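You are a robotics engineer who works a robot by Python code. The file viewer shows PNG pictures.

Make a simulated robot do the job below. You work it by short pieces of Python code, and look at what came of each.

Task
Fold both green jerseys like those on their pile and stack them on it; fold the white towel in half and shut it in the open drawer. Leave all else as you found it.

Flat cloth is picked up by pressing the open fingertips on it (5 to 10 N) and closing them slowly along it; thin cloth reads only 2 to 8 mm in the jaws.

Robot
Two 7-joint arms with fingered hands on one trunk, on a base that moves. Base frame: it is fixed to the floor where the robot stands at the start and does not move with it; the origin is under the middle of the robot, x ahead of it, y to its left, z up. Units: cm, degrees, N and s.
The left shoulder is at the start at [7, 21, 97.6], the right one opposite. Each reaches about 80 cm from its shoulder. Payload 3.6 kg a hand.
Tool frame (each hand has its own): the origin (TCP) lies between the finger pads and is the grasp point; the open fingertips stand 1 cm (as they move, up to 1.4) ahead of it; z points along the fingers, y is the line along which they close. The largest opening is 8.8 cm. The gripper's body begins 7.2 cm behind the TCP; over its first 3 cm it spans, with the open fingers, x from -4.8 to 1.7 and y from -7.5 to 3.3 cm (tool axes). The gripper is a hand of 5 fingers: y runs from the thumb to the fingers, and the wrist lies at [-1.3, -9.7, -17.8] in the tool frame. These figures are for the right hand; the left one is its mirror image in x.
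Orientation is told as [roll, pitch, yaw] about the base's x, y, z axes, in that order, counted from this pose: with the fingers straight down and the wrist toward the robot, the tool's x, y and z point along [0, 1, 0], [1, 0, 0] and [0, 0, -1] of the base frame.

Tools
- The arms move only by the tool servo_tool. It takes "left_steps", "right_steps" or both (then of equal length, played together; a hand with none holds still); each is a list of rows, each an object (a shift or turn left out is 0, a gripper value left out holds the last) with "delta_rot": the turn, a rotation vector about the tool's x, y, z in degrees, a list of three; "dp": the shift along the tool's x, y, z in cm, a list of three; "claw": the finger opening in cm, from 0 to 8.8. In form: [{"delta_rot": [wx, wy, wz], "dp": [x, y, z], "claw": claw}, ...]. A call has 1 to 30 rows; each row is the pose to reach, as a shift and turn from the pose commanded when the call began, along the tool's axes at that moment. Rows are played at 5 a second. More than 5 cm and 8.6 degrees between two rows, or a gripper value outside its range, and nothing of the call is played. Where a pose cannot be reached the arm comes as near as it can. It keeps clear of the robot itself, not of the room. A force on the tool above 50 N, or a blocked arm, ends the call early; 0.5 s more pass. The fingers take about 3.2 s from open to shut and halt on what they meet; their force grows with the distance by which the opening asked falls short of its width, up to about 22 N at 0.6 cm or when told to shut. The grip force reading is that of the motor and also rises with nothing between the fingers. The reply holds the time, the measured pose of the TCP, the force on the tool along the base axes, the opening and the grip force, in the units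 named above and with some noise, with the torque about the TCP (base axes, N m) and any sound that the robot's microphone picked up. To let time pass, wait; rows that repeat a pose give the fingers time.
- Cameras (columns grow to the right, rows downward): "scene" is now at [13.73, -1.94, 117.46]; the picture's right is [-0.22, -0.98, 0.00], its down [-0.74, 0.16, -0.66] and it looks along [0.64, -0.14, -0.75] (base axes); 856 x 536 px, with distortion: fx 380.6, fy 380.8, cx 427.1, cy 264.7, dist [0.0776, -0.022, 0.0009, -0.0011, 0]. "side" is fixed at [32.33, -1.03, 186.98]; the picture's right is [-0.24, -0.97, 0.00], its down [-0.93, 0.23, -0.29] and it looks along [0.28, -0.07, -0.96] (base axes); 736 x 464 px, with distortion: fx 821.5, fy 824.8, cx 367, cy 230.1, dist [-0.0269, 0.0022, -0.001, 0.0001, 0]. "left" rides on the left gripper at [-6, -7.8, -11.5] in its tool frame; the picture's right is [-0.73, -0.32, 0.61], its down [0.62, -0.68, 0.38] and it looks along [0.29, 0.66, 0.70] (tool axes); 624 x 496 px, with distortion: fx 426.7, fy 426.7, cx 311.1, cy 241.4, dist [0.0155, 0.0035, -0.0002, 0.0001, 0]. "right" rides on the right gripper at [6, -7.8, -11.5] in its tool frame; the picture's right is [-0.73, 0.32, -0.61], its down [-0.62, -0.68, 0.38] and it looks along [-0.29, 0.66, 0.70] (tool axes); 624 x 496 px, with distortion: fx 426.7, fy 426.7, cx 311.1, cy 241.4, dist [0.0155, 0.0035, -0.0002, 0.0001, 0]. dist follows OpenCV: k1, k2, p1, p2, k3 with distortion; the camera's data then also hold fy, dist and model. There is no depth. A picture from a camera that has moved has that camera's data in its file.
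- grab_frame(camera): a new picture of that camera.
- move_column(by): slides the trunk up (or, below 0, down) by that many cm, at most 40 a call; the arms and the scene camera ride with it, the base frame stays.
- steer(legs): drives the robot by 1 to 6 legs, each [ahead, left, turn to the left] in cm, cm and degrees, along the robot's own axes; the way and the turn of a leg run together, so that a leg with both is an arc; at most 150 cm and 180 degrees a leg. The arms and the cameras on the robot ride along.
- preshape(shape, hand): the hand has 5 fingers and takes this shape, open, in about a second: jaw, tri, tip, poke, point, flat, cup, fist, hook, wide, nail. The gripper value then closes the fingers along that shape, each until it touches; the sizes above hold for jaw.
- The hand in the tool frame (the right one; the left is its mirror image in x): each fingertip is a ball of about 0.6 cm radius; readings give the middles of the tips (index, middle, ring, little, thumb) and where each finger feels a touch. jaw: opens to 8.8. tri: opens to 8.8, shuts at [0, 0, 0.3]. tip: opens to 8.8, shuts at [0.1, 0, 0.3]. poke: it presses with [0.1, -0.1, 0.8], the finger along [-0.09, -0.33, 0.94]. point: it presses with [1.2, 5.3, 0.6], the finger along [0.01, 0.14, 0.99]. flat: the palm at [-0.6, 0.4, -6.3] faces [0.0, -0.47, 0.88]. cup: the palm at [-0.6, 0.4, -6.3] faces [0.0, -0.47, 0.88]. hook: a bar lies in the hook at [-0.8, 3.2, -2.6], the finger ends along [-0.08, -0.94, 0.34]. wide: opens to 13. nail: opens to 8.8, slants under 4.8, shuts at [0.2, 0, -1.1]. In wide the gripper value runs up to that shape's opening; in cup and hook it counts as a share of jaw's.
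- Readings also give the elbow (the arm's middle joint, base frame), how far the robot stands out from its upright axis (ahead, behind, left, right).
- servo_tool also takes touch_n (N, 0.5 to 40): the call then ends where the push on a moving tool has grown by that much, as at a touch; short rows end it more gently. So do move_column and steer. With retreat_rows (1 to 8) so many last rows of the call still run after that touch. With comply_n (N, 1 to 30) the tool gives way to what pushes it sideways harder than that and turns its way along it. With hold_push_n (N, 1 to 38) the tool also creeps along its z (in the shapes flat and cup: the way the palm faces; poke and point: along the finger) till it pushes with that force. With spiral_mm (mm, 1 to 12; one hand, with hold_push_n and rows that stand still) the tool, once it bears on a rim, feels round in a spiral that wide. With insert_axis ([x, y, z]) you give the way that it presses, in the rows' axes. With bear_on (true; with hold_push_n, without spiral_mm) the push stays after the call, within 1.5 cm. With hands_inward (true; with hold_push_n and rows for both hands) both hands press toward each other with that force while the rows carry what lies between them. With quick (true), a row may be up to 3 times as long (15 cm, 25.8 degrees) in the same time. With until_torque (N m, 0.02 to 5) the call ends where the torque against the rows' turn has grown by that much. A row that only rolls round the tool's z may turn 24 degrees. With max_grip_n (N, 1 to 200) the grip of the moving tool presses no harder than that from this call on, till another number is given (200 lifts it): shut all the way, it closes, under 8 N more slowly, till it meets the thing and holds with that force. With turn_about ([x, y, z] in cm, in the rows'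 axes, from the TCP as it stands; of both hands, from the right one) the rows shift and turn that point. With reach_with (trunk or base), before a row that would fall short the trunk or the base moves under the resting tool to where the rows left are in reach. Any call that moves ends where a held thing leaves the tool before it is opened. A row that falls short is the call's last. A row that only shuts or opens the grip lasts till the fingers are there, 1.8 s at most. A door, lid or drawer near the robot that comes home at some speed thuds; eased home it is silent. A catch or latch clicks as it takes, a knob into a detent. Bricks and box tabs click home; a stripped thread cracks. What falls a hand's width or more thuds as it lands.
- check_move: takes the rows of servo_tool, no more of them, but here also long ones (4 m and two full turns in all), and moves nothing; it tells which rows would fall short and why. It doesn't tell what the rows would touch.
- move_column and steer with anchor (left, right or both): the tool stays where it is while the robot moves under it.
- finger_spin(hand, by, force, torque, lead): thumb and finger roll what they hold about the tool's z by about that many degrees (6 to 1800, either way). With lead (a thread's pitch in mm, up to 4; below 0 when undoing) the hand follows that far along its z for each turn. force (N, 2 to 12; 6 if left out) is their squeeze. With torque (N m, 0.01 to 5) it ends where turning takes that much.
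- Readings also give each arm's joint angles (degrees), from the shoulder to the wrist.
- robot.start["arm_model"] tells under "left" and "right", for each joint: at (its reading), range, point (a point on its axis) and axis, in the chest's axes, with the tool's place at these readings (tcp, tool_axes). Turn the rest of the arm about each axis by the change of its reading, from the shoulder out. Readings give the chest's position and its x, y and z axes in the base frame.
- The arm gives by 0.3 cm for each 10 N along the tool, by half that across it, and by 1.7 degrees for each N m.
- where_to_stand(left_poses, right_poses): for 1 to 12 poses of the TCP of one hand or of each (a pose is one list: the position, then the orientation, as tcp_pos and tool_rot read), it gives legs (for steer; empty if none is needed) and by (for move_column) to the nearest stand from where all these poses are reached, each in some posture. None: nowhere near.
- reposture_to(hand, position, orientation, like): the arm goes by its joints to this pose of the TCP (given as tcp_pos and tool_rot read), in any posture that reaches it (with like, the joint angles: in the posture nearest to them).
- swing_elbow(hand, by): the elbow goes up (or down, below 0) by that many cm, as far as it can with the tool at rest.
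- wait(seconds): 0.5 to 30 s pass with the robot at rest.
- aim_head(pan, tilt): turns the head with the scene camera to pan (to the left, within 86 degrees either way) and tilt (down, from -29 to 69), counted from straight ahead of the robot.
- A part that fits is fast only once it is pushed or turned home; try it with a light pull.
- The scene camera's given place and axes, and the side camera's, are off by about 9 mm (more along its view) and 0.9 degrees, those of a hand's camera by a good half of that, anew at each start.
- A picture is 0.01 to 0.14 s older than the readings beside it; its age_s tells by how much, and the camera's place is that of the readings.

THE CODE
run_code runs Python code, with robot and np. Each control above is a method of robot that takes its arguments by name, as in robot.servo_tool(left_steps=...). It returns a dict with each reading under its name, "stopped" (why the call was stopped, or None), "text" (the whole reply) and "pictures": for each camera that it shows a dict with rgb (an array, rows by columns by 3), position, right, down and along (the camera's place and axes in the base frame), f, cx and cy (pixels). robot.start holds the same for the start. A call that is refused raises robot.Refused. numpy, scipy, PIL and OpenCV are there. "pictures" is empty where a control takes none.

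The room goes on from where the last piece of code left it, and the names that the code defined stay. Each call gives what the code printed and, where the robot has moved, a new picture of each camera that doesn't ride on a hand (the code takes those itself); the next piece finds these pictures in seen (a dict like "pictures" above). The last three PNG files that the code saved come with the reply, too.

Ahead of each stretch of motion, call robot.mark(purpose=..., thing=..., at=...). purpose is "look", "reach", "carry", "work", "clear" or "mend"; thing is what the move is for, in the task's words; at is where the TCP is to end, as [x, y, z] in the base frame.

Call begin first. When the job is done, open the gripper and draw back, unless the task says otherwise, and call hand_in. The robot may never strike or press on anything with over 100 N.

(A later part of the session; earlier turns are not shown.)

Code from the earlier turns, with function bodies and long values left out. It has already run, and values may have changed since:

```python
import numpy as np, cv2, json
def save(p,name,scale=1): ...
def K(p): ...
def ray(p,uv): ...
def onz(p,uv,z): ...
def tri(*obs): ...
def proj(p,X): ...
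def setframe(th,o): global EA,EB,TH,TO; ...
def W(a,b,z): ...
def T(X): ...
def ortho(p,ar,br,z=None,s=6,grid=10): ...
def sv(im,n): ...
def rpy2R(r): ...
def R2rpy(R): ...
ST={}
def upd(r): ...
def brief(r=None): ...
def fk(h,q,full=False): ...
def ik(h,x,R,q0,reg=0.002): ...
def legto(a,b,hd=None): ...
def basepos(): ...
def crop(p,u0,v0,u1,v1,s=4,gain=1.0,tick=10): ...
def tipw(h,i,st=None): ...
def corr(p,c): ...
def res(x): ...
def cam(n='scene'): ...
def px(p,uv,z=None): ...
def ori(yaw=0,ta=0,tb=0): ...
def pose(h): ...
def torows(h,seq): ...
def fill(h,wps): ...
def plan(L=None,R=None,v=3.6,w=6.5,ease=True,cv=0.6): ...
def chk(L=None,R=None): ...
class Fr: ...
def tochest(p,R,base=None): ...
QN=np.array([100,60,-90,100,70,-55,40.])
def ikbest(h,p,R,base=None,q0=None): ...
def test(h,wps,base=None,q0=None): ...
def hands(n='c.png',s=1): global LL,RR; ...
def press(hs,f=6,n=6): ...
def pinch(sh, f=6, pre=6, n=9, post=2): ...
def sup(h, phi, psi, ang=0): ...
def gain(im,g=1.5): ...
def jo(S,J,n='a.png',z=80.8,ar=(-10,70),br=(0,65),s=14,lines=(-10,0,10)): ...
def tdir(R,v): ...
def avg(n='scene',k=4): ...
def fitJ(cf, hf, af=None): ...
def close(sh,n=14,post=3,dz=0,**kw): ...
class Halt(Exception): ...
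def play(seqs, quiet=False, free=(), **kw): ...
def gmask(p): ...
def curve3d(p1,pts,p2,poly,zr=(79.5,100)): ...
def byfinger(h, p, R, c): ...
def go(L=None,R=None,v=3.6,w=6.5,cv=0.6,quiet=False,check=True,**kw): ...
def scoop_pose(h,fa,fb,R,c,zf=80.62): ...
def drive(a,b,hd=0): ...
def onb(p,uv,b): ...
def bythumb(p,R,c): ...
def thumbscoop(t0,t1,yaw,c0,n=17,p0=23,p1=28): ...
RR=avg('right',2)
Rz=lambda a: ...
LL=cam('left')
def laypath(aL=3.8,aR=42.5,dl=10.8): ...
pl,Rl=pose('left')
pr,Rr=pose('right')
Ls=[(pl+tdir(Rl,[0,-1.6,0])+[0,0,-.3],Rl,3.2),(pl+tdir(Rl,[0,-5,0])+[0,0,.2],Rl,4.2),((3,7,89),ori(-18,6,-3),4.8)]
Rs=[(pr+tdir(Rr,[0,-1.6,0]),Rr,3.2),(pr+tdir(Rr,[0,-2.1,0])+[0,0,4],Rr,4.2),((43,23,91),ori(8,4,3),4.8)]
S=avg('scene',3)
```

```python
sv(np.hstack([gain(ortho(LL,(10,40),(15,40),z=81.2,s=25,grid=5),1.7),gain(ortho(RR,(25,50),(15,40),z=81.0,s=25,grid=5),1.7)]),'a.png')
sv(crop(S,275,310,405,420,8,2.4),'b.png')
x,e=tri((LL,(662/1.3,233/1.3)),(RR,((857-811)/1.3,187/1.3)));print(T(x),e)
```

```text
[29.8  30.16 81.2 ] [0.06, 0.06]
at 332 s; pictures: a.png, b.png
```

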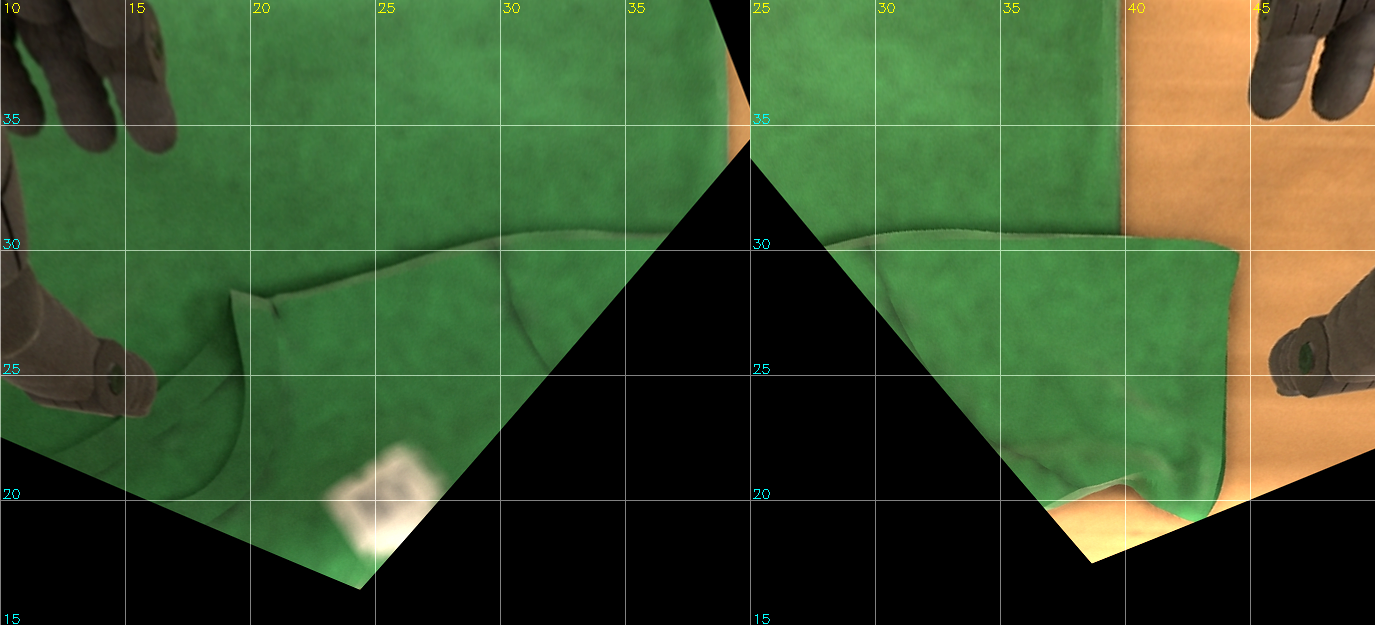

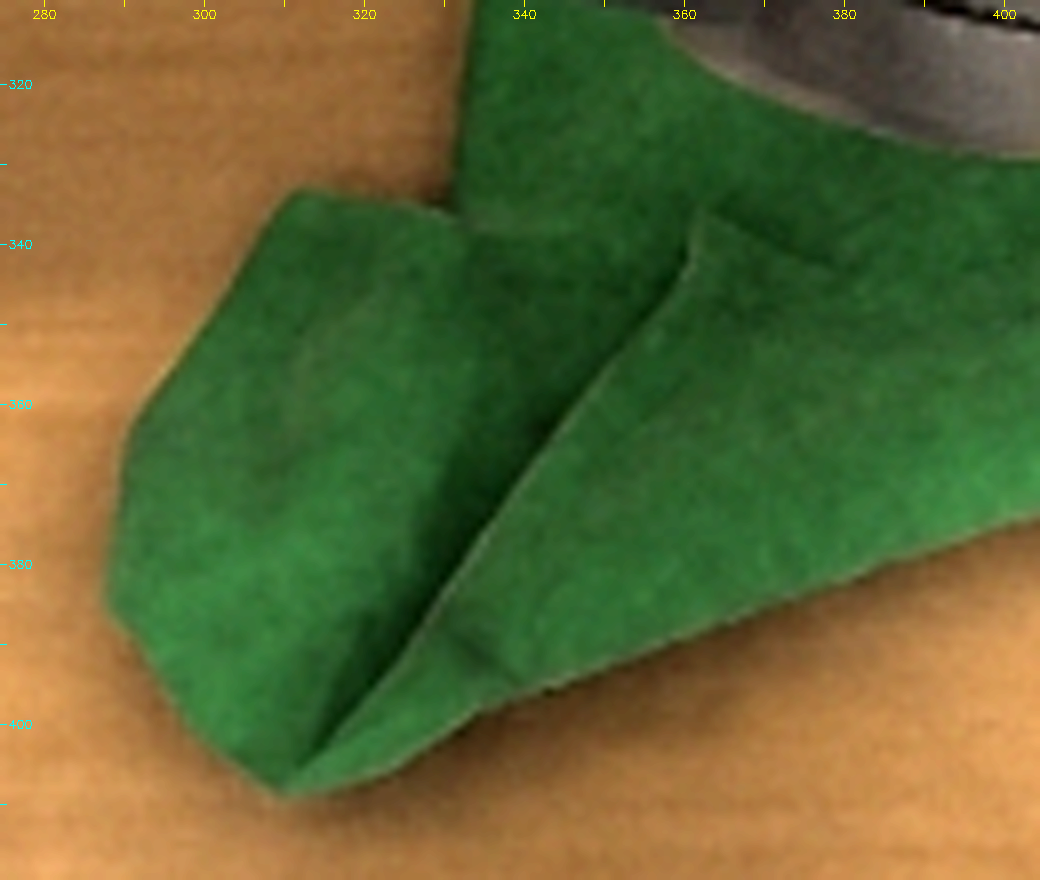

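```python
RLp=ori(10,0,-6);RRp=ori(0,0,0)
gl=np.array([24.2,26.9,81.65]);gr=np.array([41.2,28.3,81.45])
tl=gl+tdir(RLp,[0,-2.4,0]);tr=gr+tdir(RRp,[0,-2.4,0])
La=[((25.5,21.5,87),ori(12,0,-10),0),((27.3,15,89.3),ori(15,0,-14),0),((29,8.7,87),ori(18,0,-16),0),((29.8,5.3,83.2),ori(20,0,-14),0)]
Ra=[((42,24,85.3),ori(6,0,0),0),((43,20,86.8),ori(14,0,0),0),((44.2,16.3,85.5),ori(20,0,0),0),((45,13.8,83),ori(24,0,0),0)]
test('left',[(gl,RLp),(tl,RLp)]+[x[:2] for x in La]+[((31,-1,82.5),ori(20,0,-14))],q0=ST['left_joint angles']);test('right',[(gr,RRp),(tr,RRp)]+[x[:2] for x in Ra]+[((48,6,82),ori(24,0,0))],q0=ST['right_joint angles'])
print(chk([(gl,RLp,None)]+La+[((31,-1,82.5),ori(20,0,-14),None)],[(gr,RRp,None)]+Ra+[((48,6,82),ori(24,0,0),None)]))
```

```text
left [24.2  26.9  81.65] [  65.   14. -112.   88.   24.  -67.  115.] err 0.0 0.0 margin 14
left [24.61 24.54 81.69] [  67.   13. -117.   92.   24.  -70.  121.] err 0.0 0.0 margin 11
left [25.5 21.5 87. ] [  80.   11. -125.  106.   31.  -72.  136.] err 0.0 0.0 margin 9
left [27.3 15.  89.3] [  88.    2. -132.  117.   35.  -76.  157.] err 0.0 0.0 margin 5
left [29.   8.7 87. ] [  86.   -9. -136.  118.   36.  -80.  171.] err 0.4 1.0 margin 1
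left [29.8  5.3 83.2] [  78.  -14. -138.  111.   38.  -80.  171.] err 1.2 3.2 margin 1
left [31.  -1.  82.5] [  74.  -20. -139.  108.   41.  -80.  171.] err 3.0 7.8 margin 1
right [41.2  28.3  81.45] [ 38.  44. -74.  98.  14. -56.  70.] err 0.0 0.0 margin 25
right [41.2  25.9  81.45] [ 41.  47. -81. 103.  12. -57.  77.] err 0.0 0.0 margin 24
right [42.  24.  85.3] [ 46.  54. -85. 113.  16. -56.  74.] err 0.0 0.0 margin 25
right [43.  20.  86.8] [ 43.  62. -84. 121.  16. -52.  68.] err 0.0 0.0 margin 23
right [44.2 16.3 85.5] [ 34.  67. -80. 124.  12. -46.  63.] err 0.0 0.0 margin 20
right [45.  13.8 83. ] [ 26.  68. -78. 122.   7. -40.  62.] err 0.0 0.0 margin 22
right [48  6 82] [ 10.  77. -75. 128. -14. -36.  76.] err 0.0 0.0 margin 16
left hand would fall short: row 5, 6 (row 5: joint 6, 7 at its end (1 is at the shoulder); short by 5.2 cm and 3.0 degrees; another posture of the arm reaches the last pose; with reach_with the robot looks for a place from which the rows are in reach)
left fingertips at the last pose, as now bent (base frame): [[29.7, 19.6, 81.9], [28.3, 19.7, 81.7], [26.8, 19.6, 81.7], [25.4, 19.8, 82.3], [29.3, 13.8, 82.5]]
right fingertips at the last pose, as now bent (base frame): [[46.7, 21.2, 81.7], [48.1, 21.3, 81.7], [49.5, 21.6, 82.0], [50.7, 21.9, 83.0], [48.0, 15.3, 81.8]]
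None
at 332 s; pictures: scene, side
```

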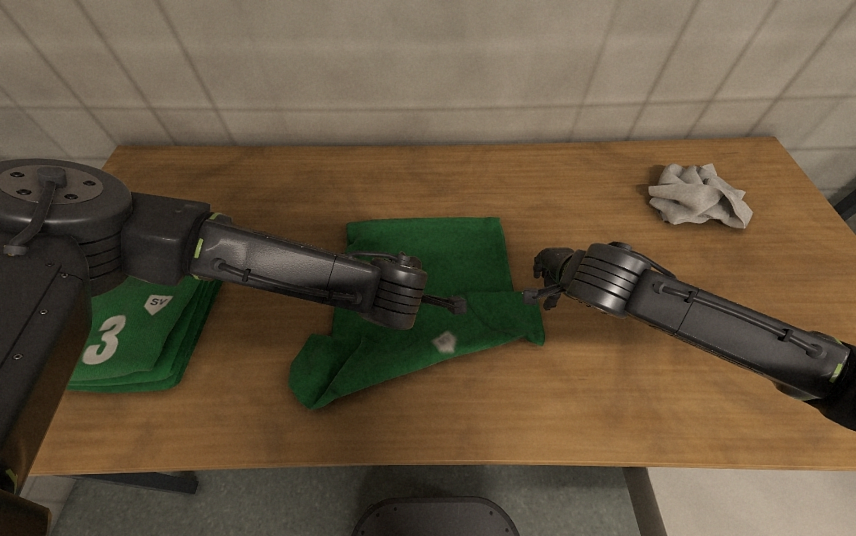

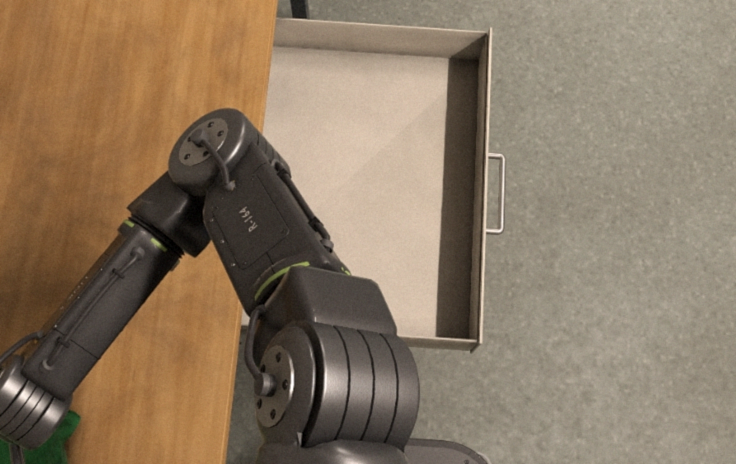

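```python
for base in [(23.1,-21.6,0,127.5),(29,-30,0,127.5),(29,-34,0,127.5),(29,-34,0,135)]:
    print(base)
    for ta,tb in [(0,-14),(-15,-20)]:
        test('left',[(gl,RLp),((27.3,15,89.3),ori(15,ta*.6,tb)),((29.8,5.3,83.2),ori(20,ta,tb)),((31,-1,82.5),ori(20,ta,tb))],base=base,q0=ST['left_joint angles'])
    test('right',[(gr,RRp),((48,6,82),ori(24,0,0))],base=base,q0=ST['right_joint angles'])
```

```text
(23.1, -21.6, 0, 127.5)
left [24.2  26.9  81.65] [  65.   13. -112.   87.   24.  -67.  115.] err 0.0 0.0 margin 14
left [27.3 15.  89.3] [  88.    1. -131.  117.   35.  -76.  156.] err 0.0 0.0 margin 5
left [29.8  5.3 83.2] [  78.  -14. -138.  110.   38.  -80.  171.] err 1.1 2.9 margin 1
left [31.  -1.  82.5] [  74.  -20. -139.  108.   42.  -80.  171.] err 2.9 7.5 margin 1
left [24.2  26.9  81.65] [  65.   13. -112.   87.   24.  -67.  115.] err 0.0 0.0 margin 14
left [27.3 15.  89.3] [  80.   14. -121.  116.   35.  -71.  144.] err 0.0 0.0 margin 10
left [29.8  5.3 83.2] [  70.    3. -126.  113.   35.  -75.  158.] err 0.0 0.0 margin 6
left [31.  -1.  82.5] [  68.   -7. -132.  115.   34.  -80.  170.] err 0.0 0.0 margin 1
right [41.2  28.3  81.45] [ 37.  44. -73.  97.  15. -56.  69.] err 0.0 0.0 margin 25
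right [48  6 82] [ 12.  77. -77. 127. -15. -36.  77.] err 0.0 0.0 margin 17
(29, -30, 0, 127.5)
left [24.2  26.9  81.65] [ 60.  19. -98.  73.  26. -56.  94.] err 0.0 0.0 margin 25
left [27.3 15.  89.3] [  79.   23. -118.  111.   29.  -70.  131.] err 0.0 0.0 margin 11
left [29.8  5.3 83.2] [  75.    8. -132.  112.   25.  -80.  156.] err 0.0 0.0 margin 1
left [31.  -1.  82.5] [  78.   -5. -141.  115.   30.  -80.  171.] err 0.7 2.0 margin 1
left [24.2  26.9  81.65] [ 60.  19. -98.  73.  26. -56.  94.] err 0.0 0.0 margin 25
left [27.3 15.  89.3] [  73.   29. -109.  108.   37.  -64.  120.] err 0.0 0.0 margin 17
left [29.8  5.3 83.2] [  67.   21. -117.  111.   34.  -69.  137.] err 0.0 0.0 margin 12
left [31.  -1.  82.5] [  67.   15. -124.  116.   29.  -74.  149.] err 0.0 0.0 margin 7
right [41.2  28.3  81.45] [ 46.  26. -73.  75.  20. -53.  62.] err 0.0 0.0 margin 28
right [48  6 82] [ 25.  62. -77. 120.   6. -44.  61.] err 0.0 0.0 margin 24
(29, -34, 0, 127.5)
left [24.2  26.9  81.65] [ 59.  14. -94.  60.  30. -51.  85.] err 0.0 0.0 margin 30
left [27.3 15.  89.3] [  76.   24. -112.  103.   31.  -67.  122.] err 0.0 0.0 margin 14
left [29.8  5.3 83.2] [  72.   13. -125.  107.   25.  -76.  146.] err 0.0 0.0 margin 5
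left [31.  -1.  82.5] [  76.    1. -137.  112.   28.  -80.  164.] err 0.0 0.0 margin 1
left [24.2  26.9  81.65] [ 59.  14. -94.  60.  30. -51.  85.] err 0.0 0.0 margin 30
left [27.3 15.  89.3] [  72.   27. -104.  100.   41.  -61.  112.] err 0.0 0.0 margin 20
left [29.8  5.3 83.2] [  67.   21. -113.  104.   38.  -65.  129.] err 0.0 0.0 margin 16
left [31.  -1.  82.5] [  66.   18. -119.  111.   32.  -71.  141.] err 0.0 0.0 margin 10
right [41.2  28.3  81.45] [ 48.  20. -68.  61.  23. -49.  53.] err 0.0 0.0 margin 32
right [48  6 82] [ 28.  59. -73. 114.  15. -42.  53.] err 0.0 0.0 margin 30
(29, -34, 0, 135)
left [24.2  26.9  81.65] [ 51.   2. -91.  35.  26. -36.  81.] err 0.0 0.0 margin 25
left [27.3 15.  89.3] [ 56.  23. -99.  91.  18. -64. 112.] err 0.0 0.0 margin 17
left [29.8  5.3 83.2] [ 37.  19. -94.  93.   1. -74. 117.] err 0.0 0.0 margin 7
left [31.  -1.  82.5] [ 10.  16. -71.  97. -19. -75. 100.] err 0.0 0.0 margin 6
left [24.2  26.9  81.65] [ 51.   2. -91.  35.  26. -36.  81.] err 0.0 0.0 margin 25
left [27.3 15.  89.3] [ 55.  25. -94.  88.  31. -58. 104.] err 0.0 0.0 margin 23
left [29.8  5.3 83.2] [  49.   20. -101.   90.   27.  -62.  118.] err 0.0 0.0 margin 19
left [31.  -1.  82.5] [  46.   20. -106.   97.   20.  -68.  127.] err 0.0 0.0 margin 13
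right [41.2  28.3  81.45] [ 45.   9. -68.  36.  21. -33.  50.] err 0.0 0.0 margin 32
right [48  6 82] [ 20.  50. -70.  99.   8. -34.  52.] err 0.0 0.0 margin 45
at 332 s; pictures: none, as the robot has not moved
```

```python
RLp=ori(6,0,-6)
gl=np.array([23.6,26.8,81.65]);tl=gl+tdir(RLp,[0,-2.4,0])
La=[((24.8,21.5,87),ori(6,-4,-14),0),((26.4,15,89.3),ori(8,-9,-20),0),((28,8.7,87),ori(10,-13,-25),0),((28.8,5.0,83.3),ori(10,-15,-26),0)]
test('left',[(gl,RLp)]+[x[:2] for x in La]+[((29.5,-1,82.9),ori(8,-18,-28))],q0=ST['left_joint angles'])
chk([(gl,RLp,None),(tl,RLp,None)]+La+[((29.5,-1,82.9),ori(8,-18,-28),None)],[(gr,RRp,None),(tr,RRp,None)]+Ra+[((48,6,82),ori(24,0,0),None)])
```

```text
left [23.6  26.8  81.65] [  63.   17. -109.   90.   21.  -66.  109.] err 0.0 0.0 margin 15
left [24.8 21.5 87. ] [  71.   21. -114.  108.   26.  -67.  121.] err 0.0 0.0 margin 14
left [26.4 15.  89.3] [  76.   20. -118.  119.   28.  -70.  135.] err 0.0 0.0 margin 11
left [28.   8.7 87. ] [  67.   19. -118.  122.   22.  -73.  143.] err 0.0 0.0 margin 8
left [28.8  5.  83.3] [  54.   20. -115.  119.   14.  -75.  139.] err 0.0 0.0 margin 6
left [29.5 -1.  82.9] [  36.   23. -107.  122.    4.  -80.  130.] err 0.0 0.0 margin 1
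every row is in reach
left fingertips at the last pose, as now bent (base frame): [[28.8, 19.7, 81.6], [27.5, 19.8, 81.1], [26.1, 20.0, 80.8], [24.7, 20.5, 81.1], [27.4, 14.4, 83.7]]
right fingertips at the last pose, as now bent (base frame): [[46.7, 21.2, 81.7], [48.1, 21.3, 81.7], [49.5, 21.6, 82.0], [50.7, 21.9, 83.0], [48.0, 15.3, 81.8]]
at 332 s; pictures: scene, side
```

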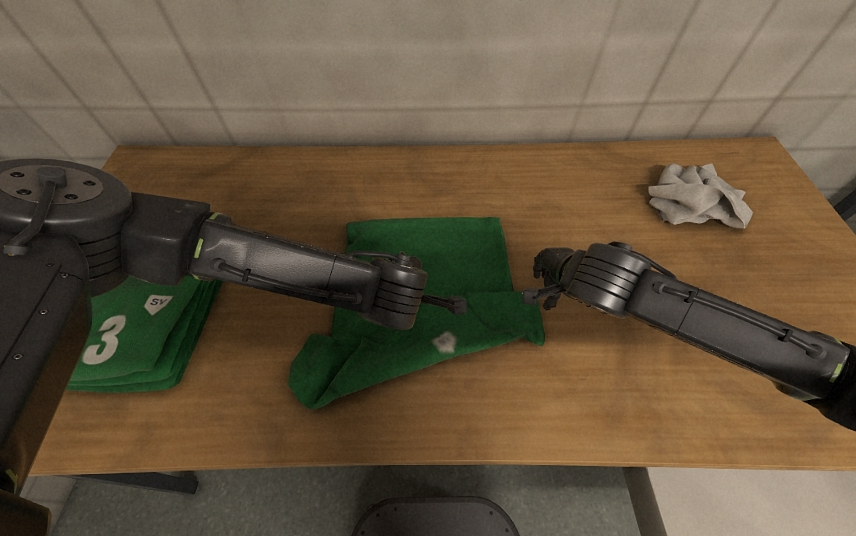

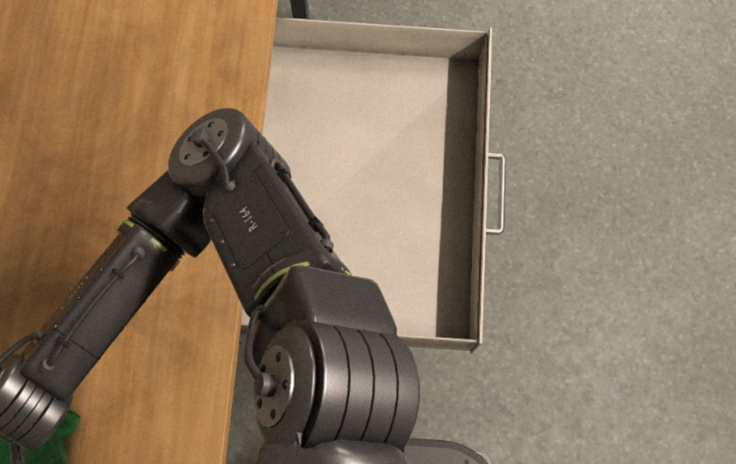

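```python
robot.mark(purpose="reach",thing="second green jersey",at=W(*tl).tolist())
go(L=[(gl+[-.3,-.2,2.5],RLp,4.8),(gl,RLp,4.8)],R=[(gr+[0,-.2,2.5],RRp,4.8),(gr,RRp,4.8)],v=2.4,free=('left','right'))
close({'left':-1,'right':-1},n=13,post=3)
hands('c.png',1.3)
```

```text
t 334.0 stop None base [15.54, -0.52, 72.3] chest z 127.43
  left T [23.44 26.79 81.66] rot [-5.5, 0.5, 78.3] F [-0.7, -0.9, 0.1] gap 4.68 gf 0.0 q [66.9, 15.6, -114.7, 90.4, 22.6, -64.6, 113.7]
  right T [41.2  28.37 81.45] rot [-0.2, 0.0, 72.4] F [-0.3, 0.0, 0.3] gap 4.63 gf 0.1 q [29.5, 41.1, -62.0, 98.3, 12.6, -58.6, 62.1]
  rows 7 err {'left': 0.16, 'right': 0.07}
t 338.6 stop None base [15.54, -0.52, 72.3] chest z 127.5
  left T [23.71 24.4  81.68] rot [-5.5, 0.4, 78.3] F [-0.5, 0.2, 0.5] gap 0.58 gf 21.9 q [66.2, 15.9, -115.7, 94.6, 20.7, -68.2, 116.6]
  right T [41.13 25.93 81.49] rot [-0.2, 0.0, 72.3] F [-0.1, 0.6, 0.1] gap 0.29 gf 21.9 q [27.3, 43.5, -63.1, 103.2, 10.1, -60.1, 65.4]
at 339 s; pictures: scene, side, c.png
```

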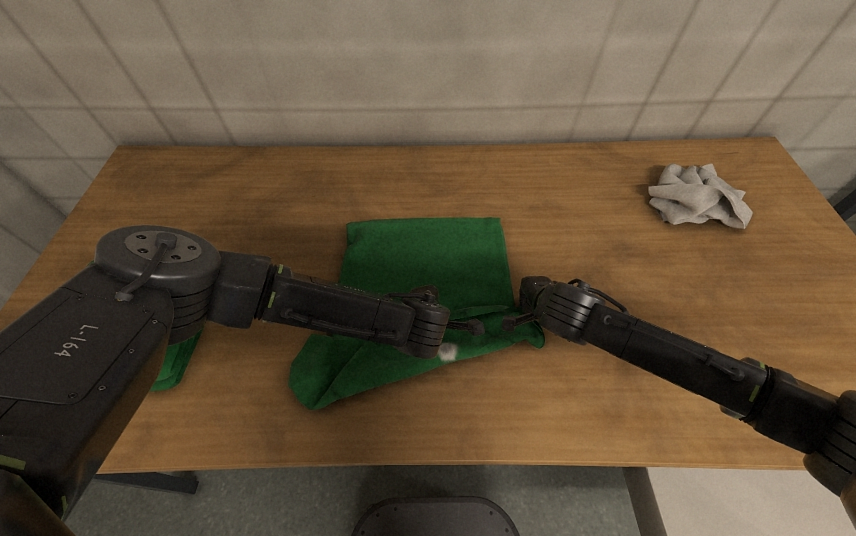

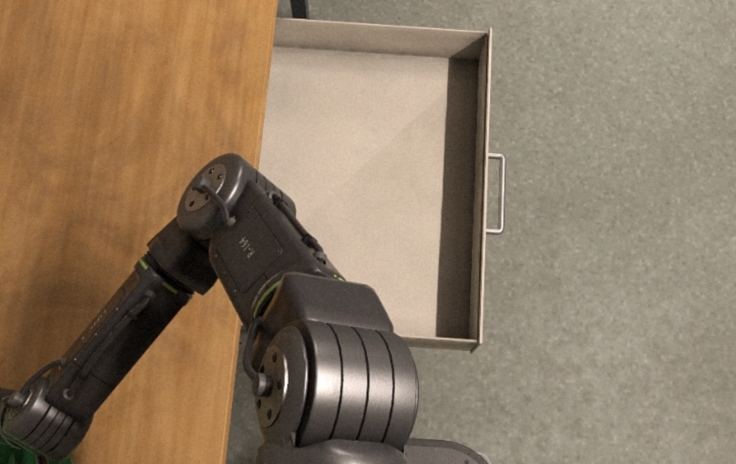

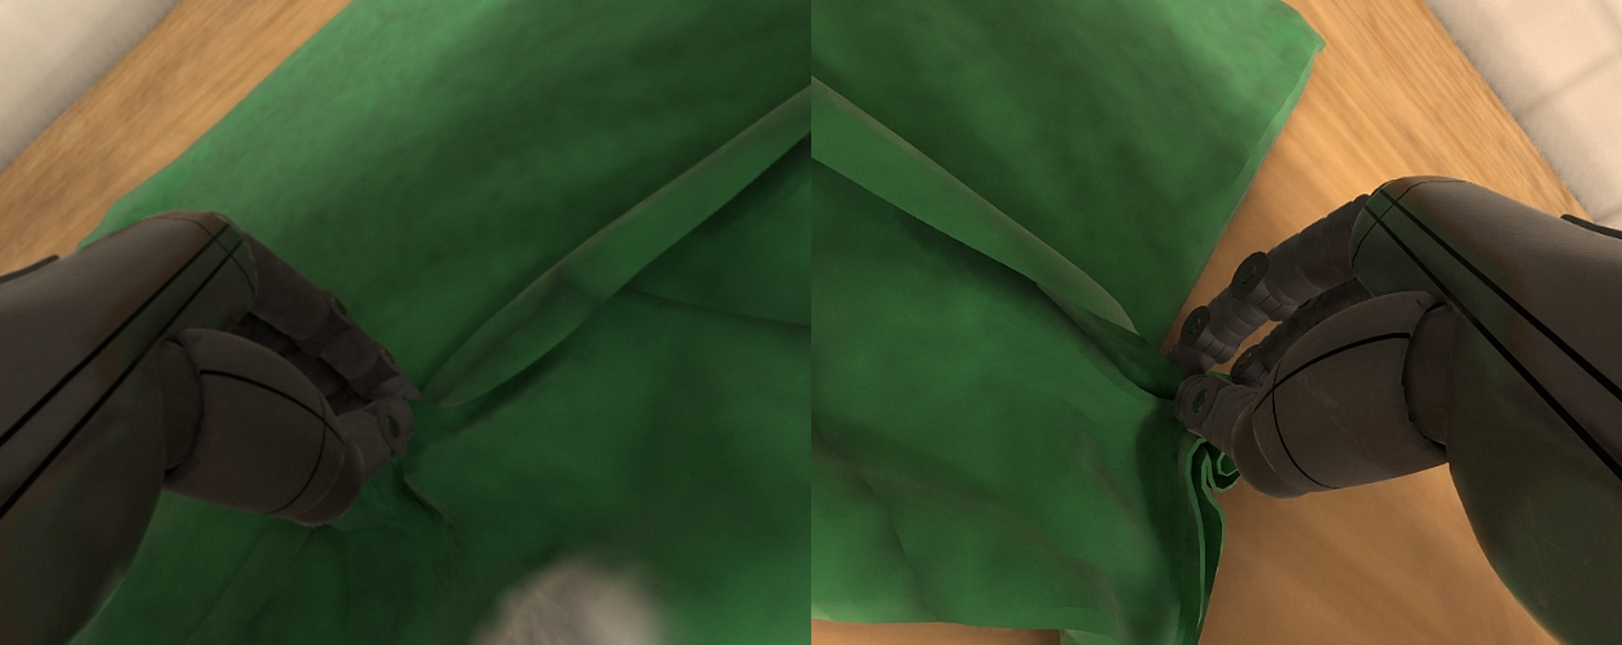

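```python
robot.mark(purpose="work",thing="second green jersey",at=W(*La[-1][0]).tolist())
La=[((24.8,21.5,87),ori(6,-4,-14),0),((26.6,14.5,89.5),ori(8,-9,-20),0),((28.2,8,87.3),ori(10,-13,-25),0),((29,4.2,83.8),ori(10,-15,-26),0)]
Ra=[((42,23.5,85.5),ori(6,0,0),0),((43.3,19.5,87),ori(14,0,0),0),((44.6,15.3,85.8),ori(20,0,0),0),((45.5,12.6,83.5),ori(24,0,0),0)]
go(L=La,R=Ra,v=2.2)
S=avg('scene',3);sv(gain(ortho(S,(-15,60),(-8,55),z=80.8,s=14),1.6),'a.png');hands('c.png',1.3)
```

```text
t 342.5 stop None base [15.54, -0.52, 72.3] chest z 127.4
  left T [29.08  4.26 83.82] rot [-23.6, 19.2, 82.1] F [-1.1, 0.9, 0.1] gap 0.55 gf 21.6 q [56.4, 17.8, -117.7, 120.8, 14.3, -76.3, 143.2]
  right T [45.56 12.61 83.47] rot [0.2, -0.3, 96.6] F [-0.4, 0.5, 0.1] gap 0.0 gf 21.6 q [15.2, 69.7, -66.5, 125.0, 6.9, -40.0, 58.0]
  rows 14 err {'left': 0.11, 'right': 0.06}
at 344 s; pictures: scene, side, a.png, c.png
```

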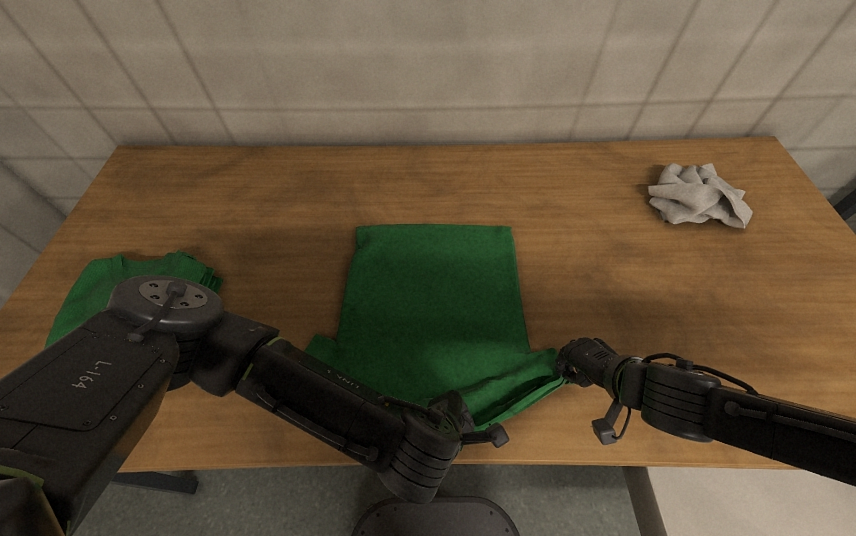

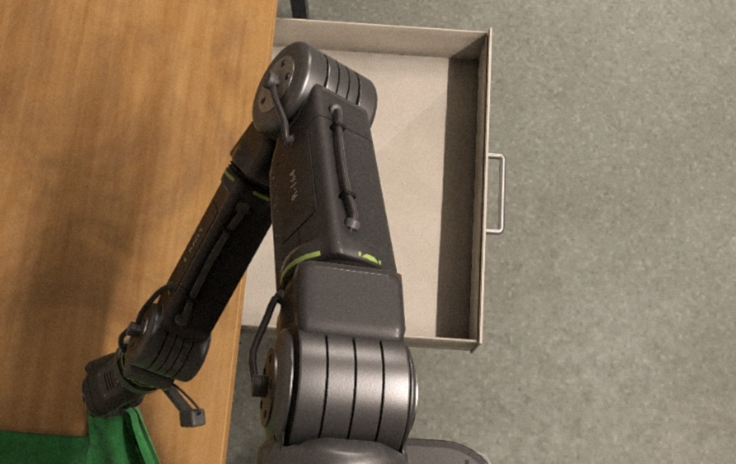

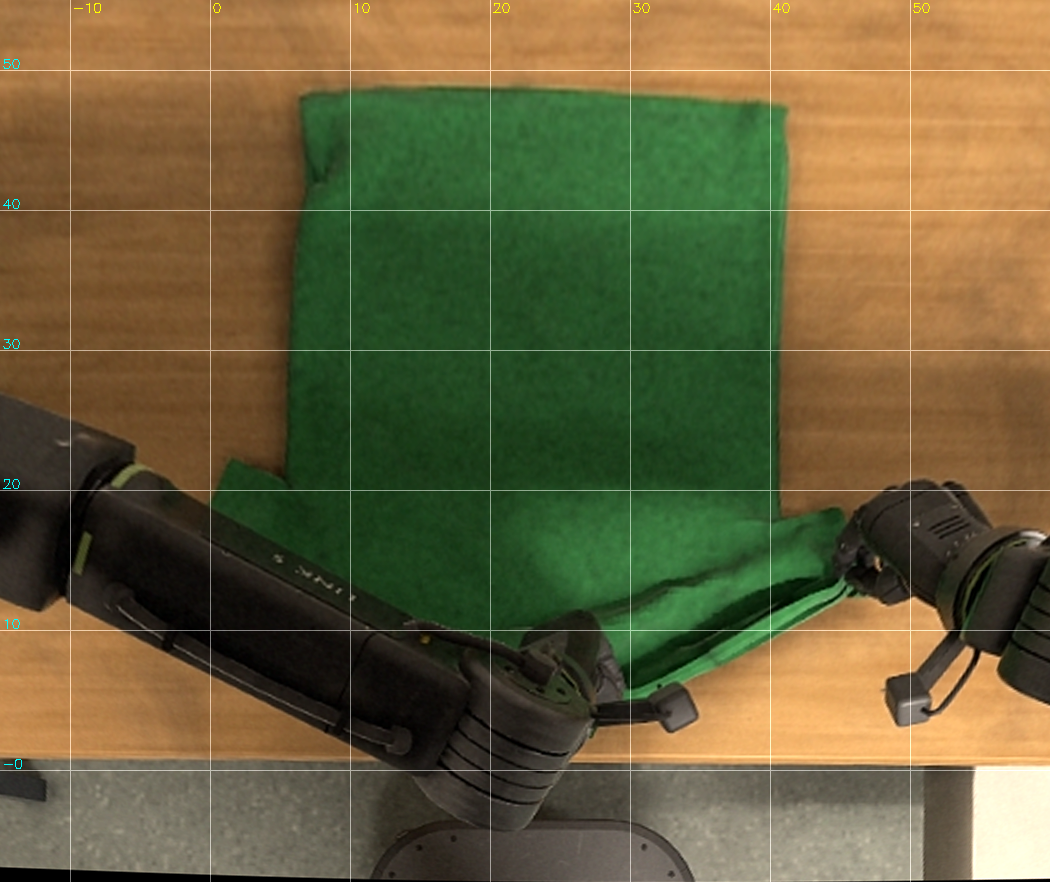

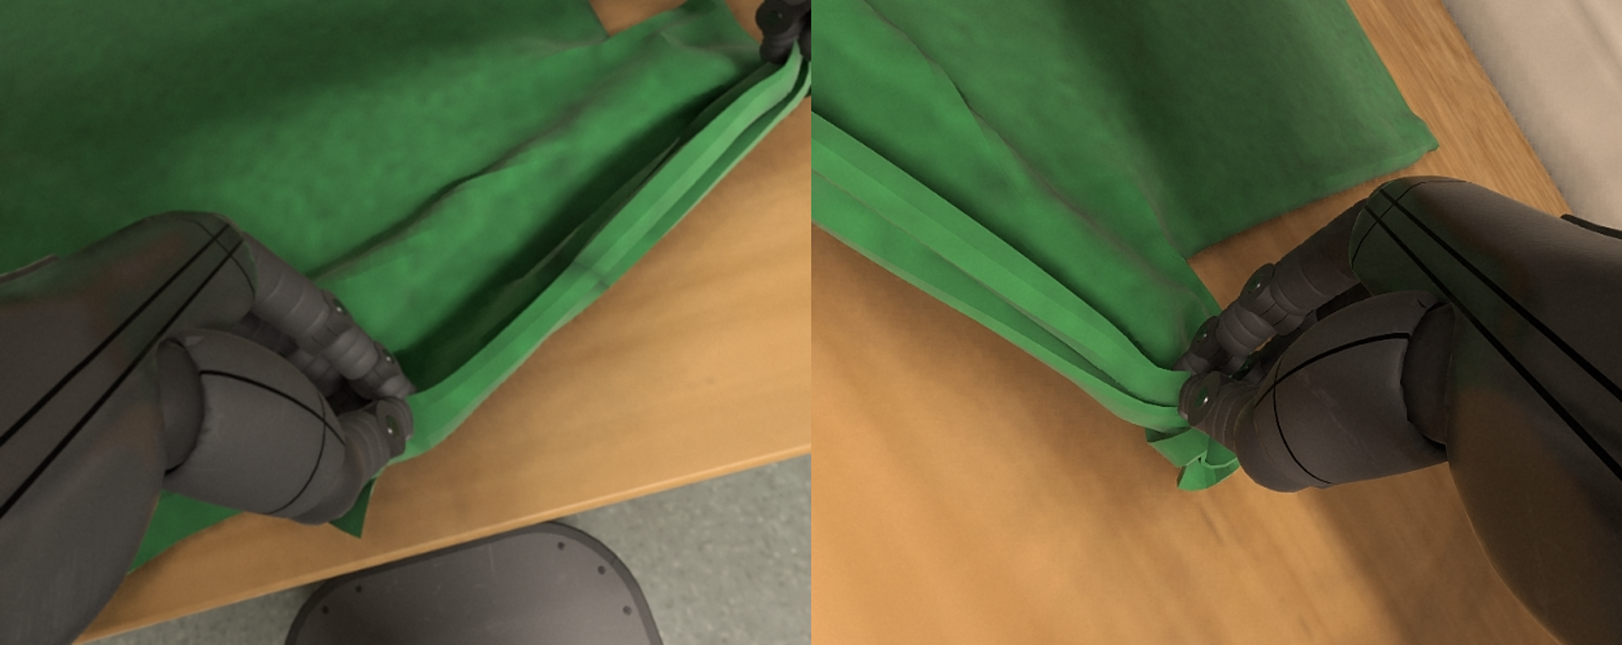

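```python
pl,Rl=pose('left');pr,Rr=pose('right')
yl=np.array([-np.sin(np.radians(14)),np.cos(np.radians(14)),0]);yr=np.array([-np.sin(np.radians(26)),np.cos(np.radians(26)),0])
Rl2=ori(8,-18,-28)
Ls=[(pl-yl*1.8+[0,0,0],Rl,3.6),(pl-yl*4.2+[0,0,-.1],Rl2,3.8),(pl-yl*6.0+[0,0,0.2],Rl2,3.8),((27,1,88),ori(0,-18,-30),4.2),((14,8,95),ori(-20,-8,-20),4.8),((0,12,97),ori(-35,0,-5),4.8)]
Rs=[(pr-yr*1.8+[0,0,-.7],Rr,3.6),(pr-yr*4.5+[0,0,-1.5],Rr,3.8),(pr-yr*8+[0,0,-1.6],Rr,3.8),((51,5,86),ori(26,0,0),4.2),((54,9,93),ori(32,0,0),4.8),((55,13,96),ori(40,0,0),4.8)]
robot.mark(purpose="work",thing="second green jersey",at=W(*Rs[2][0]).tolist())
go(L=Ls,R=Rs,v=3.0,free=('left','right'))
S=avg('scene',4);sv(gain(ortho(S,(-15,60),(-8,55),z=80.6,s=14),1.6),'a.png');hands('c.png',1.3)
```

```text
Traceback (most recent call last):
  File "code100", line 7, in <module>
    go(L=Ls,R=Rs,v=3.0,free=('left','right'))
    ~~^^^^^^^^^^^^^^^^^^^^^^^^^^^^^^^^^^^^^^^
  File "code49", line 7, in go
    if 'fall short' in t: raise Halt('not moved; rows=%d: '%N+t[:700])
                          ^^^^^^^^^^^^^^^^^^^^^^^^^^^^^^^^^^^^^^^^^^^^
Halt: not moved; rows=23: left hand would fall short: row 15, 16, 17, 18, 19, 20, 21, 22, 23 (row 15: joint 4 at its end (1 is at the shoulder); short by 0.5 cm and 1.0 degrees; another posture of the arm reaches the last pose; with reach_with the robot looks for a place from which the rows are in reach)
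left fingertips at the last pose, as now bent (base frame): [[4.6, 38.9, 96.8], [3.7, 39.6, 96.8], [2.6, 40.5, 96.8], [1.9, 41.6, 97.8], [3.9, 38.8, 97.4]]
right fingertips at the last pose, as now bent (base frame): [[55.4, 23.6, 95.5], [57.1, 23.7, 95.8], [58.4, 24.0, 96.0], [59.5, 24.7, 97.0], [56.0, 23.2, 96.1]]
at 344 s; pictures: scene, side
```

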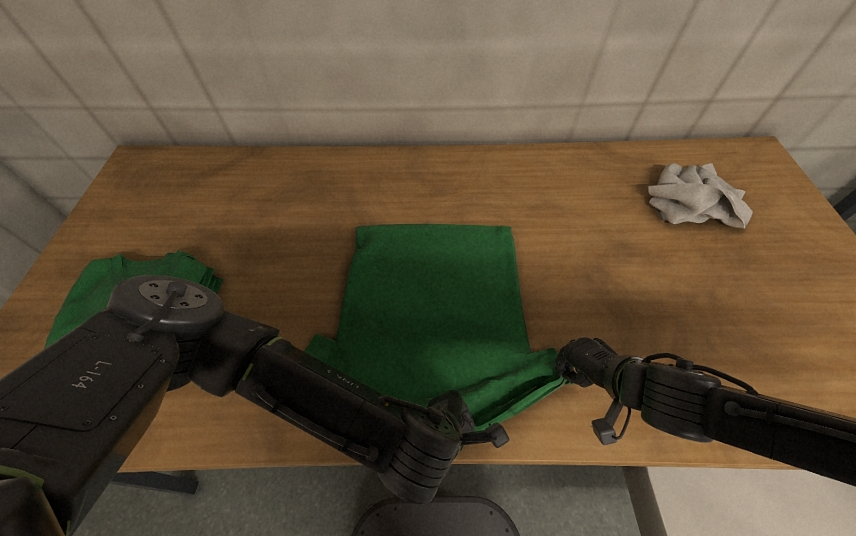

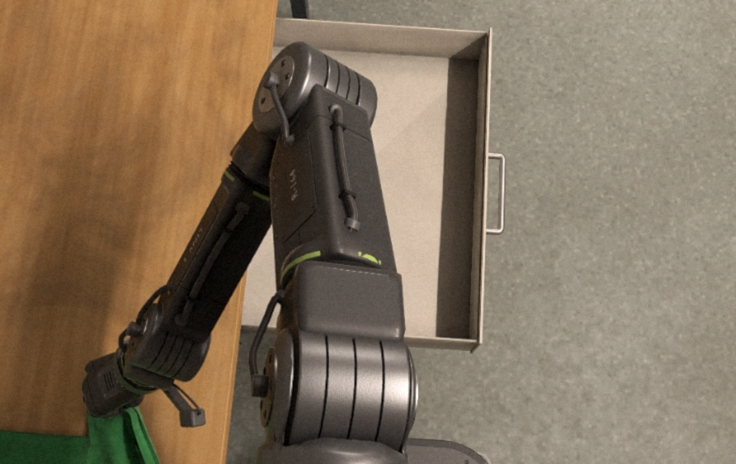

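```python
qL=ST['left_joint angles'];qR=ST['right_joint angles']
for base in [(23.1,-21.6,0,127.5),(23.1,-21.6,0,115),(29,-20,0,118)]:
    print(base)
    print(' far left at right hem');test('left',[((38,45.5,81.2),ori(-86,12,0)),((29.5,45.5,83),ori(-86,12,0))],base=base,q0=QN)
    print(' far right at right hem');test('right',[((38,45.5,81.2),ori(86,12,0)),((29.5,45.5,83),ori(86,12,0))],base=base,q0=QN)
    print(' near right at right sleeve');test('right',[((47,11,81.2),ori(86,0,0)),((35,11,95),ori(86,0,0)),((23.5,11,83),ori(86,0,0))],base=base,q0=QN)
    print(' near left at right sleeve');test('left',[((47,11,81.2),ori(-86,0,0)),((35,11,95),ori(-86,0,0)),((23.5,11,83),ori(-86,0,0))],base=base,q0=QN)
```

```text
(23.1, -21.6, 0, 127.5)
 far left at right hem
left [38.  45.5 81.2] [ 61. -17. -80.  11. 104. -35. -84.] err 7.6 6.3 margin 6
left [29.5 45.5 83. ] [ 62. -11. -71.  11. 101. -42. -90.] err 4.5 4.2 margin 9
 far right at right hem
right [38.  45.5 81.2] [  63.    8.  -88.   11.  133.  -52. -112.] err 3.1 3.3 margin 9
right [29.5 45.5 83. ] [  64.    1.  -85.   11.  124.  -49. -103.] err 2.6 2.7 margin 9
 near right at right sleeve
right [47.  11.  81.2] [ 37.  69. -83. 105. 101. -34. -73.] err 0.0 0.0 margin 39
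right [35 11 95] [ 52.  64. -80. 131.  76. -48. -25.] err 0.0 0.0 margin 13
right [23.5 11.  83. ] [ 39.  37. -83. 110.  53. -45. -16.] err 0.0 0.0 margin 34
 near left at right sleeve
left [47.  11.  81.2] [ 45.  -8. -93.  69.  49. -43.  -4.] err 0.0 0.0 margin 15
left [35 11 95] [ 66.  17. -95. 112.  56. -52.  14.] err 0.0 0.0 margin 29
left [23.5 11.  83. ] [ 45.  35. -91. 109.  53. -42. -11.] err 0.0 0.0 margin 35
(23.1, -21.6, 0, 115)
 far left at right hem
left [38.  45.5 81.2] [ 72. -19. -75.  11.  98. -46. -75.] err 3.8 3.9 margin 4
left [29.5 45.5 83. ] [ 73. -12. -68.  11.  98. -54. -82.] err 1.1 1.3 margin 9
 far right at right hem
right [38.  45.5 81.2] [ 70.  16. -74.  26. 111. -63. -94.] err 0.0 0.0 margin 18
right [29.5 45.5 83. ] [ 72.  10. -77.  31. 108. -58. -83.] err 0.0 0.0 margin 23
 near right at right sleeve
right [47.  11.  81.2] [ 57.  82. -88. 124. 102. -43. -60.] err 0.0 0.0 margin 20
right [35 11 95] [ 83.  68. -88. 139.  96. -54. -19.] err 0.0 0.0 margin 5
right [23.5 11.  83. ] [ 63.  41. -92. 127.  61. -50.   1.] err 0.0 0.0 margin 17
 near left at right sleeve
left [47.  11.  81.2] [ 64.  -6. -95.  89.  56. -51.  14.] err 0.0 0.0 margin 17
left [35 11 95] [ 90.  16. -94. 119.  75. -51.  22.] err 0.0 0.0 margin 25
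left [23.5 11.  83. ] [ 67.  39. -95. 126.  61. -48.   4.] err 0.0 0.0 margin 18
(29, -20, 0, 118)
 far left at right hem
left [38.  45.5 81.2] [ 69. -14. -74.  11. 101. -48. -82.] err 1.7 1.8 margin 9
left [29.5 45.5 83. ] [ 72. -10. -65.   3. 100. -57. -94.] err 0.3 0.4 margin 1
 far right at right hem
right [38.  45.5 81.2] [ 66.  14. -72.  34. 104. -56. -86.] err 0.0 0.0 margin 25
right [29.5 45.5 83. ] [ 69.   4. -75.  30. 102. -53. -79.] err 0.0 0.0 margin 27
 near right at right sleeve
right [47.  11.  81.2] [ 53.  73. -91. 127.  84. -37. -42.] err 0.0 0.0 margin 17
right [35 11 95] [ 78.  55. -90. 140.  79. -52.  -1.] err 0.0 0.0 margin 4
right [23.5 11.  83. ] [ 60.  29. -95. 121.  51. -51.  10.] err 0.0 0.0 margin 23
 near left at right sleeve
left [47.  11.  81.2] [ 61.   5. -98. 100.  49. -50.  17.] err 0.0 0.0 margin 28
left [35 11 95] [ 84.  28. -96. 130.  68. -52.  21.] err 0.0 0.0 margin 14
left [23.5 11.  83. ] [ 58.  51. -93. 130.  60. -45.  -6.] err 0.0 0.0 margin 14
at 344 s; pictures: none, as the robot has not moved
```

```python
for base in [(25,-21.3,-22,122),(26,-21,-26,122),(26,-21,-26,127.5)]:
    print(base)
    test('left',[((38,44.5,81.2),ori(-80,12,0)),((34,44.5,89),ori(-83,10,0)),((29.5,44.5,83),ori(-86,8,0)),((21,44.5,83),ori(-86,8,0))],base=base,q0=qL)
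    test('right',[((47,11,81.2),ori(86,0,0)),((35,11,95),ori(86,0,0)),((23.5,11,83),ori(86,0,0)),((15,11,83),ori(86,0,0))],base=base,q0=qR)
```

```text
(25, -21.3, -22, 122)
left [38.  44.5 81.2] [ 57.  22. -69.  50.  80. -39. -47.] err 0.0 0.0 margin 42
left [34.  44.5 89. ] [ 64.  34. -72.  65.  86. -47. -43.] err 0.0 0.0 margin 34
left [29.5 44.5 83. ] [ 57.  34. -68.  57.  94. -47. -60.] err 0.0 0.0 margin 34
left [21.  44.5 83. ] [ 53.  45. -65.  62. 100. -49. -68.] err 0.0 0.0 margin 32
right [47.  11.  81.2] [ 51.  43. -83. 101.  92. -55. -63.] err 0.0 0.0 margin 26
right [35 11 95] [ 76.  32. -93. 118.  91. -52. -27.] err 0.0 0.0 margin 26
right [23.5 11.  83. ] [ 57.  11. -96. 100.  68. -49. -21.] err 0.0 0.0 margin 32
right [15 11 83] [ 53.  -3. -95.  91.  62. -52. -15.] err 0.0 0.0 margin 20
(26, -21, -26, 122)
left [38.  44.5 81.2] [ 56.  32. -72.  59.  81. -36. -40.] err 0.0 0.0 margin 45
left [34.  44.5 89. ] [ 62.  43. -72.  73.  86. -45. -39.] err 0.0 0.0 margin 36
left [29.5 44.5 83. ] [ 54.  43. -67.  65.  94. -45. -57.] err 0.0 0.0 margin 36
left [21.  44.5 83. ] [ 47.  53. -61.  68. 101. -48. -67.] err 0.0 0.0 margin 33
right [47.  11.  81.2] [ 54.  38. -86.  99.  92. -56. -62.] err 0.0 0.0 margin 25
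right [35 11 95] [ 77.  26. -94. 115.  92. -52. -28.] err 0.0 0.0 margin 29
right [23.5 11.  83. ] [ 57.   6. -97.  97.  70. -50. -23.] err 0.0 0.0 margin 29
right [15 11 83] [ 51.  -8. -95.  87.  63. -54. -19.] err 0.0 0.0 margin 15
(26, -21, -26, 127.5)
left [38.  44.5 81.2] [  66.   25. -106.   45.  -54.   19.  116.] err 0.0 0.0 margin 41
left [34.  44.5 89. ] [  72.   40. -100.   65.  -72.   29.  131.] err 0.0 0.0 margin 41
left [29.5 44.5 83. ] [ 58.  39. -86.  53. -65.  35. 109.] err 0.0 0.0 margin 46
left [21.  44.5 83. ] [ 53.  49. -79.  57. -61.  39. 100.] err 0.0 0.0 margin 42
right [47.  11.  81.2] [ 46.  34. -83.  90.  89. -55. -70.] err 0.0 0.0 margin 26
right [35 11 95] [ 68.  25. -94. 111.  85. -52. -32.] err 0.0 0.0 margin 29
right [23.5 11.  83. ] [ 48.   5. -95.  88.  67. -49. -32.] err 0.0 0.0 margin 28
right [15 11 83] [ 42.  -9. -93.  78.  59. -52. -29.] err 0.0 0.0 margin 14
at 344 s; pictures: none, as the robot has not moved
```

```python
Ls=[(pl-yl*1.8+[0,0,0],Rl,3.6),(pl-yl*4.2+[0,0,-.1],Rl2,3.8),(pl-yl*6.0+[0,0,0.2],Rl2,3.8),((28,3,89),ori(0,-18,-26),4.2),((18,18,94),ori(-30,-5,-12),4.8),((8,32,96),ori(-52,4,0),5.0)]
Rs=[(pr-yr*1.8+[0,0,-.7],Rr,3.6),(pr-yr*4.5+[0,0,-1.5],Rr,3.8),(pr-yr*8+[0,0,-1.6],Rr,3.8),((51,6,86),ori(28,0,0),4.2),((49,12,92),ori(60,0,0),4.8),((44,16,94),ori(90,0,0),5.0)]
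robot.mark(purpose="work",thing="second green jersey",at=W(*Rs[2][0]).tolist())
go(L=Ls,R=Rs,v=3.0,free=('left','right'))
S=avg('scene',4);sv(gain(ortho(S,(-15,60),(-8,55),z=80.6,s=14),1.6),'a.png');hands('c.png',1.3)
```

```text
t 350.9 stop None base [15.54, -0.52, 72.3] chest z 127.46
  left T [ 7.99 32.1  96.  ] rot [3.1, -2.3, 20.4] F [-0.3, -0.4, -0.2] gap 4.82 gf 0.1 q [109.9, 36.6, -146.8, 100.3, 85.4, -5.2, 13.5]
  right T [43.94 16.   94.03] rot [0.1, 0.2, 162.7] F [0.4, 0.5, -0.2] gap 4.9 gf 0.1 q [30.5, 65.8, -49.8, 116.2, 93.8, -61.3, -56.0]
  rows 25 err {'left': 0.1, 'right': 0.07}
at 351 s; pictures: scene, side, a.png, c.png
```

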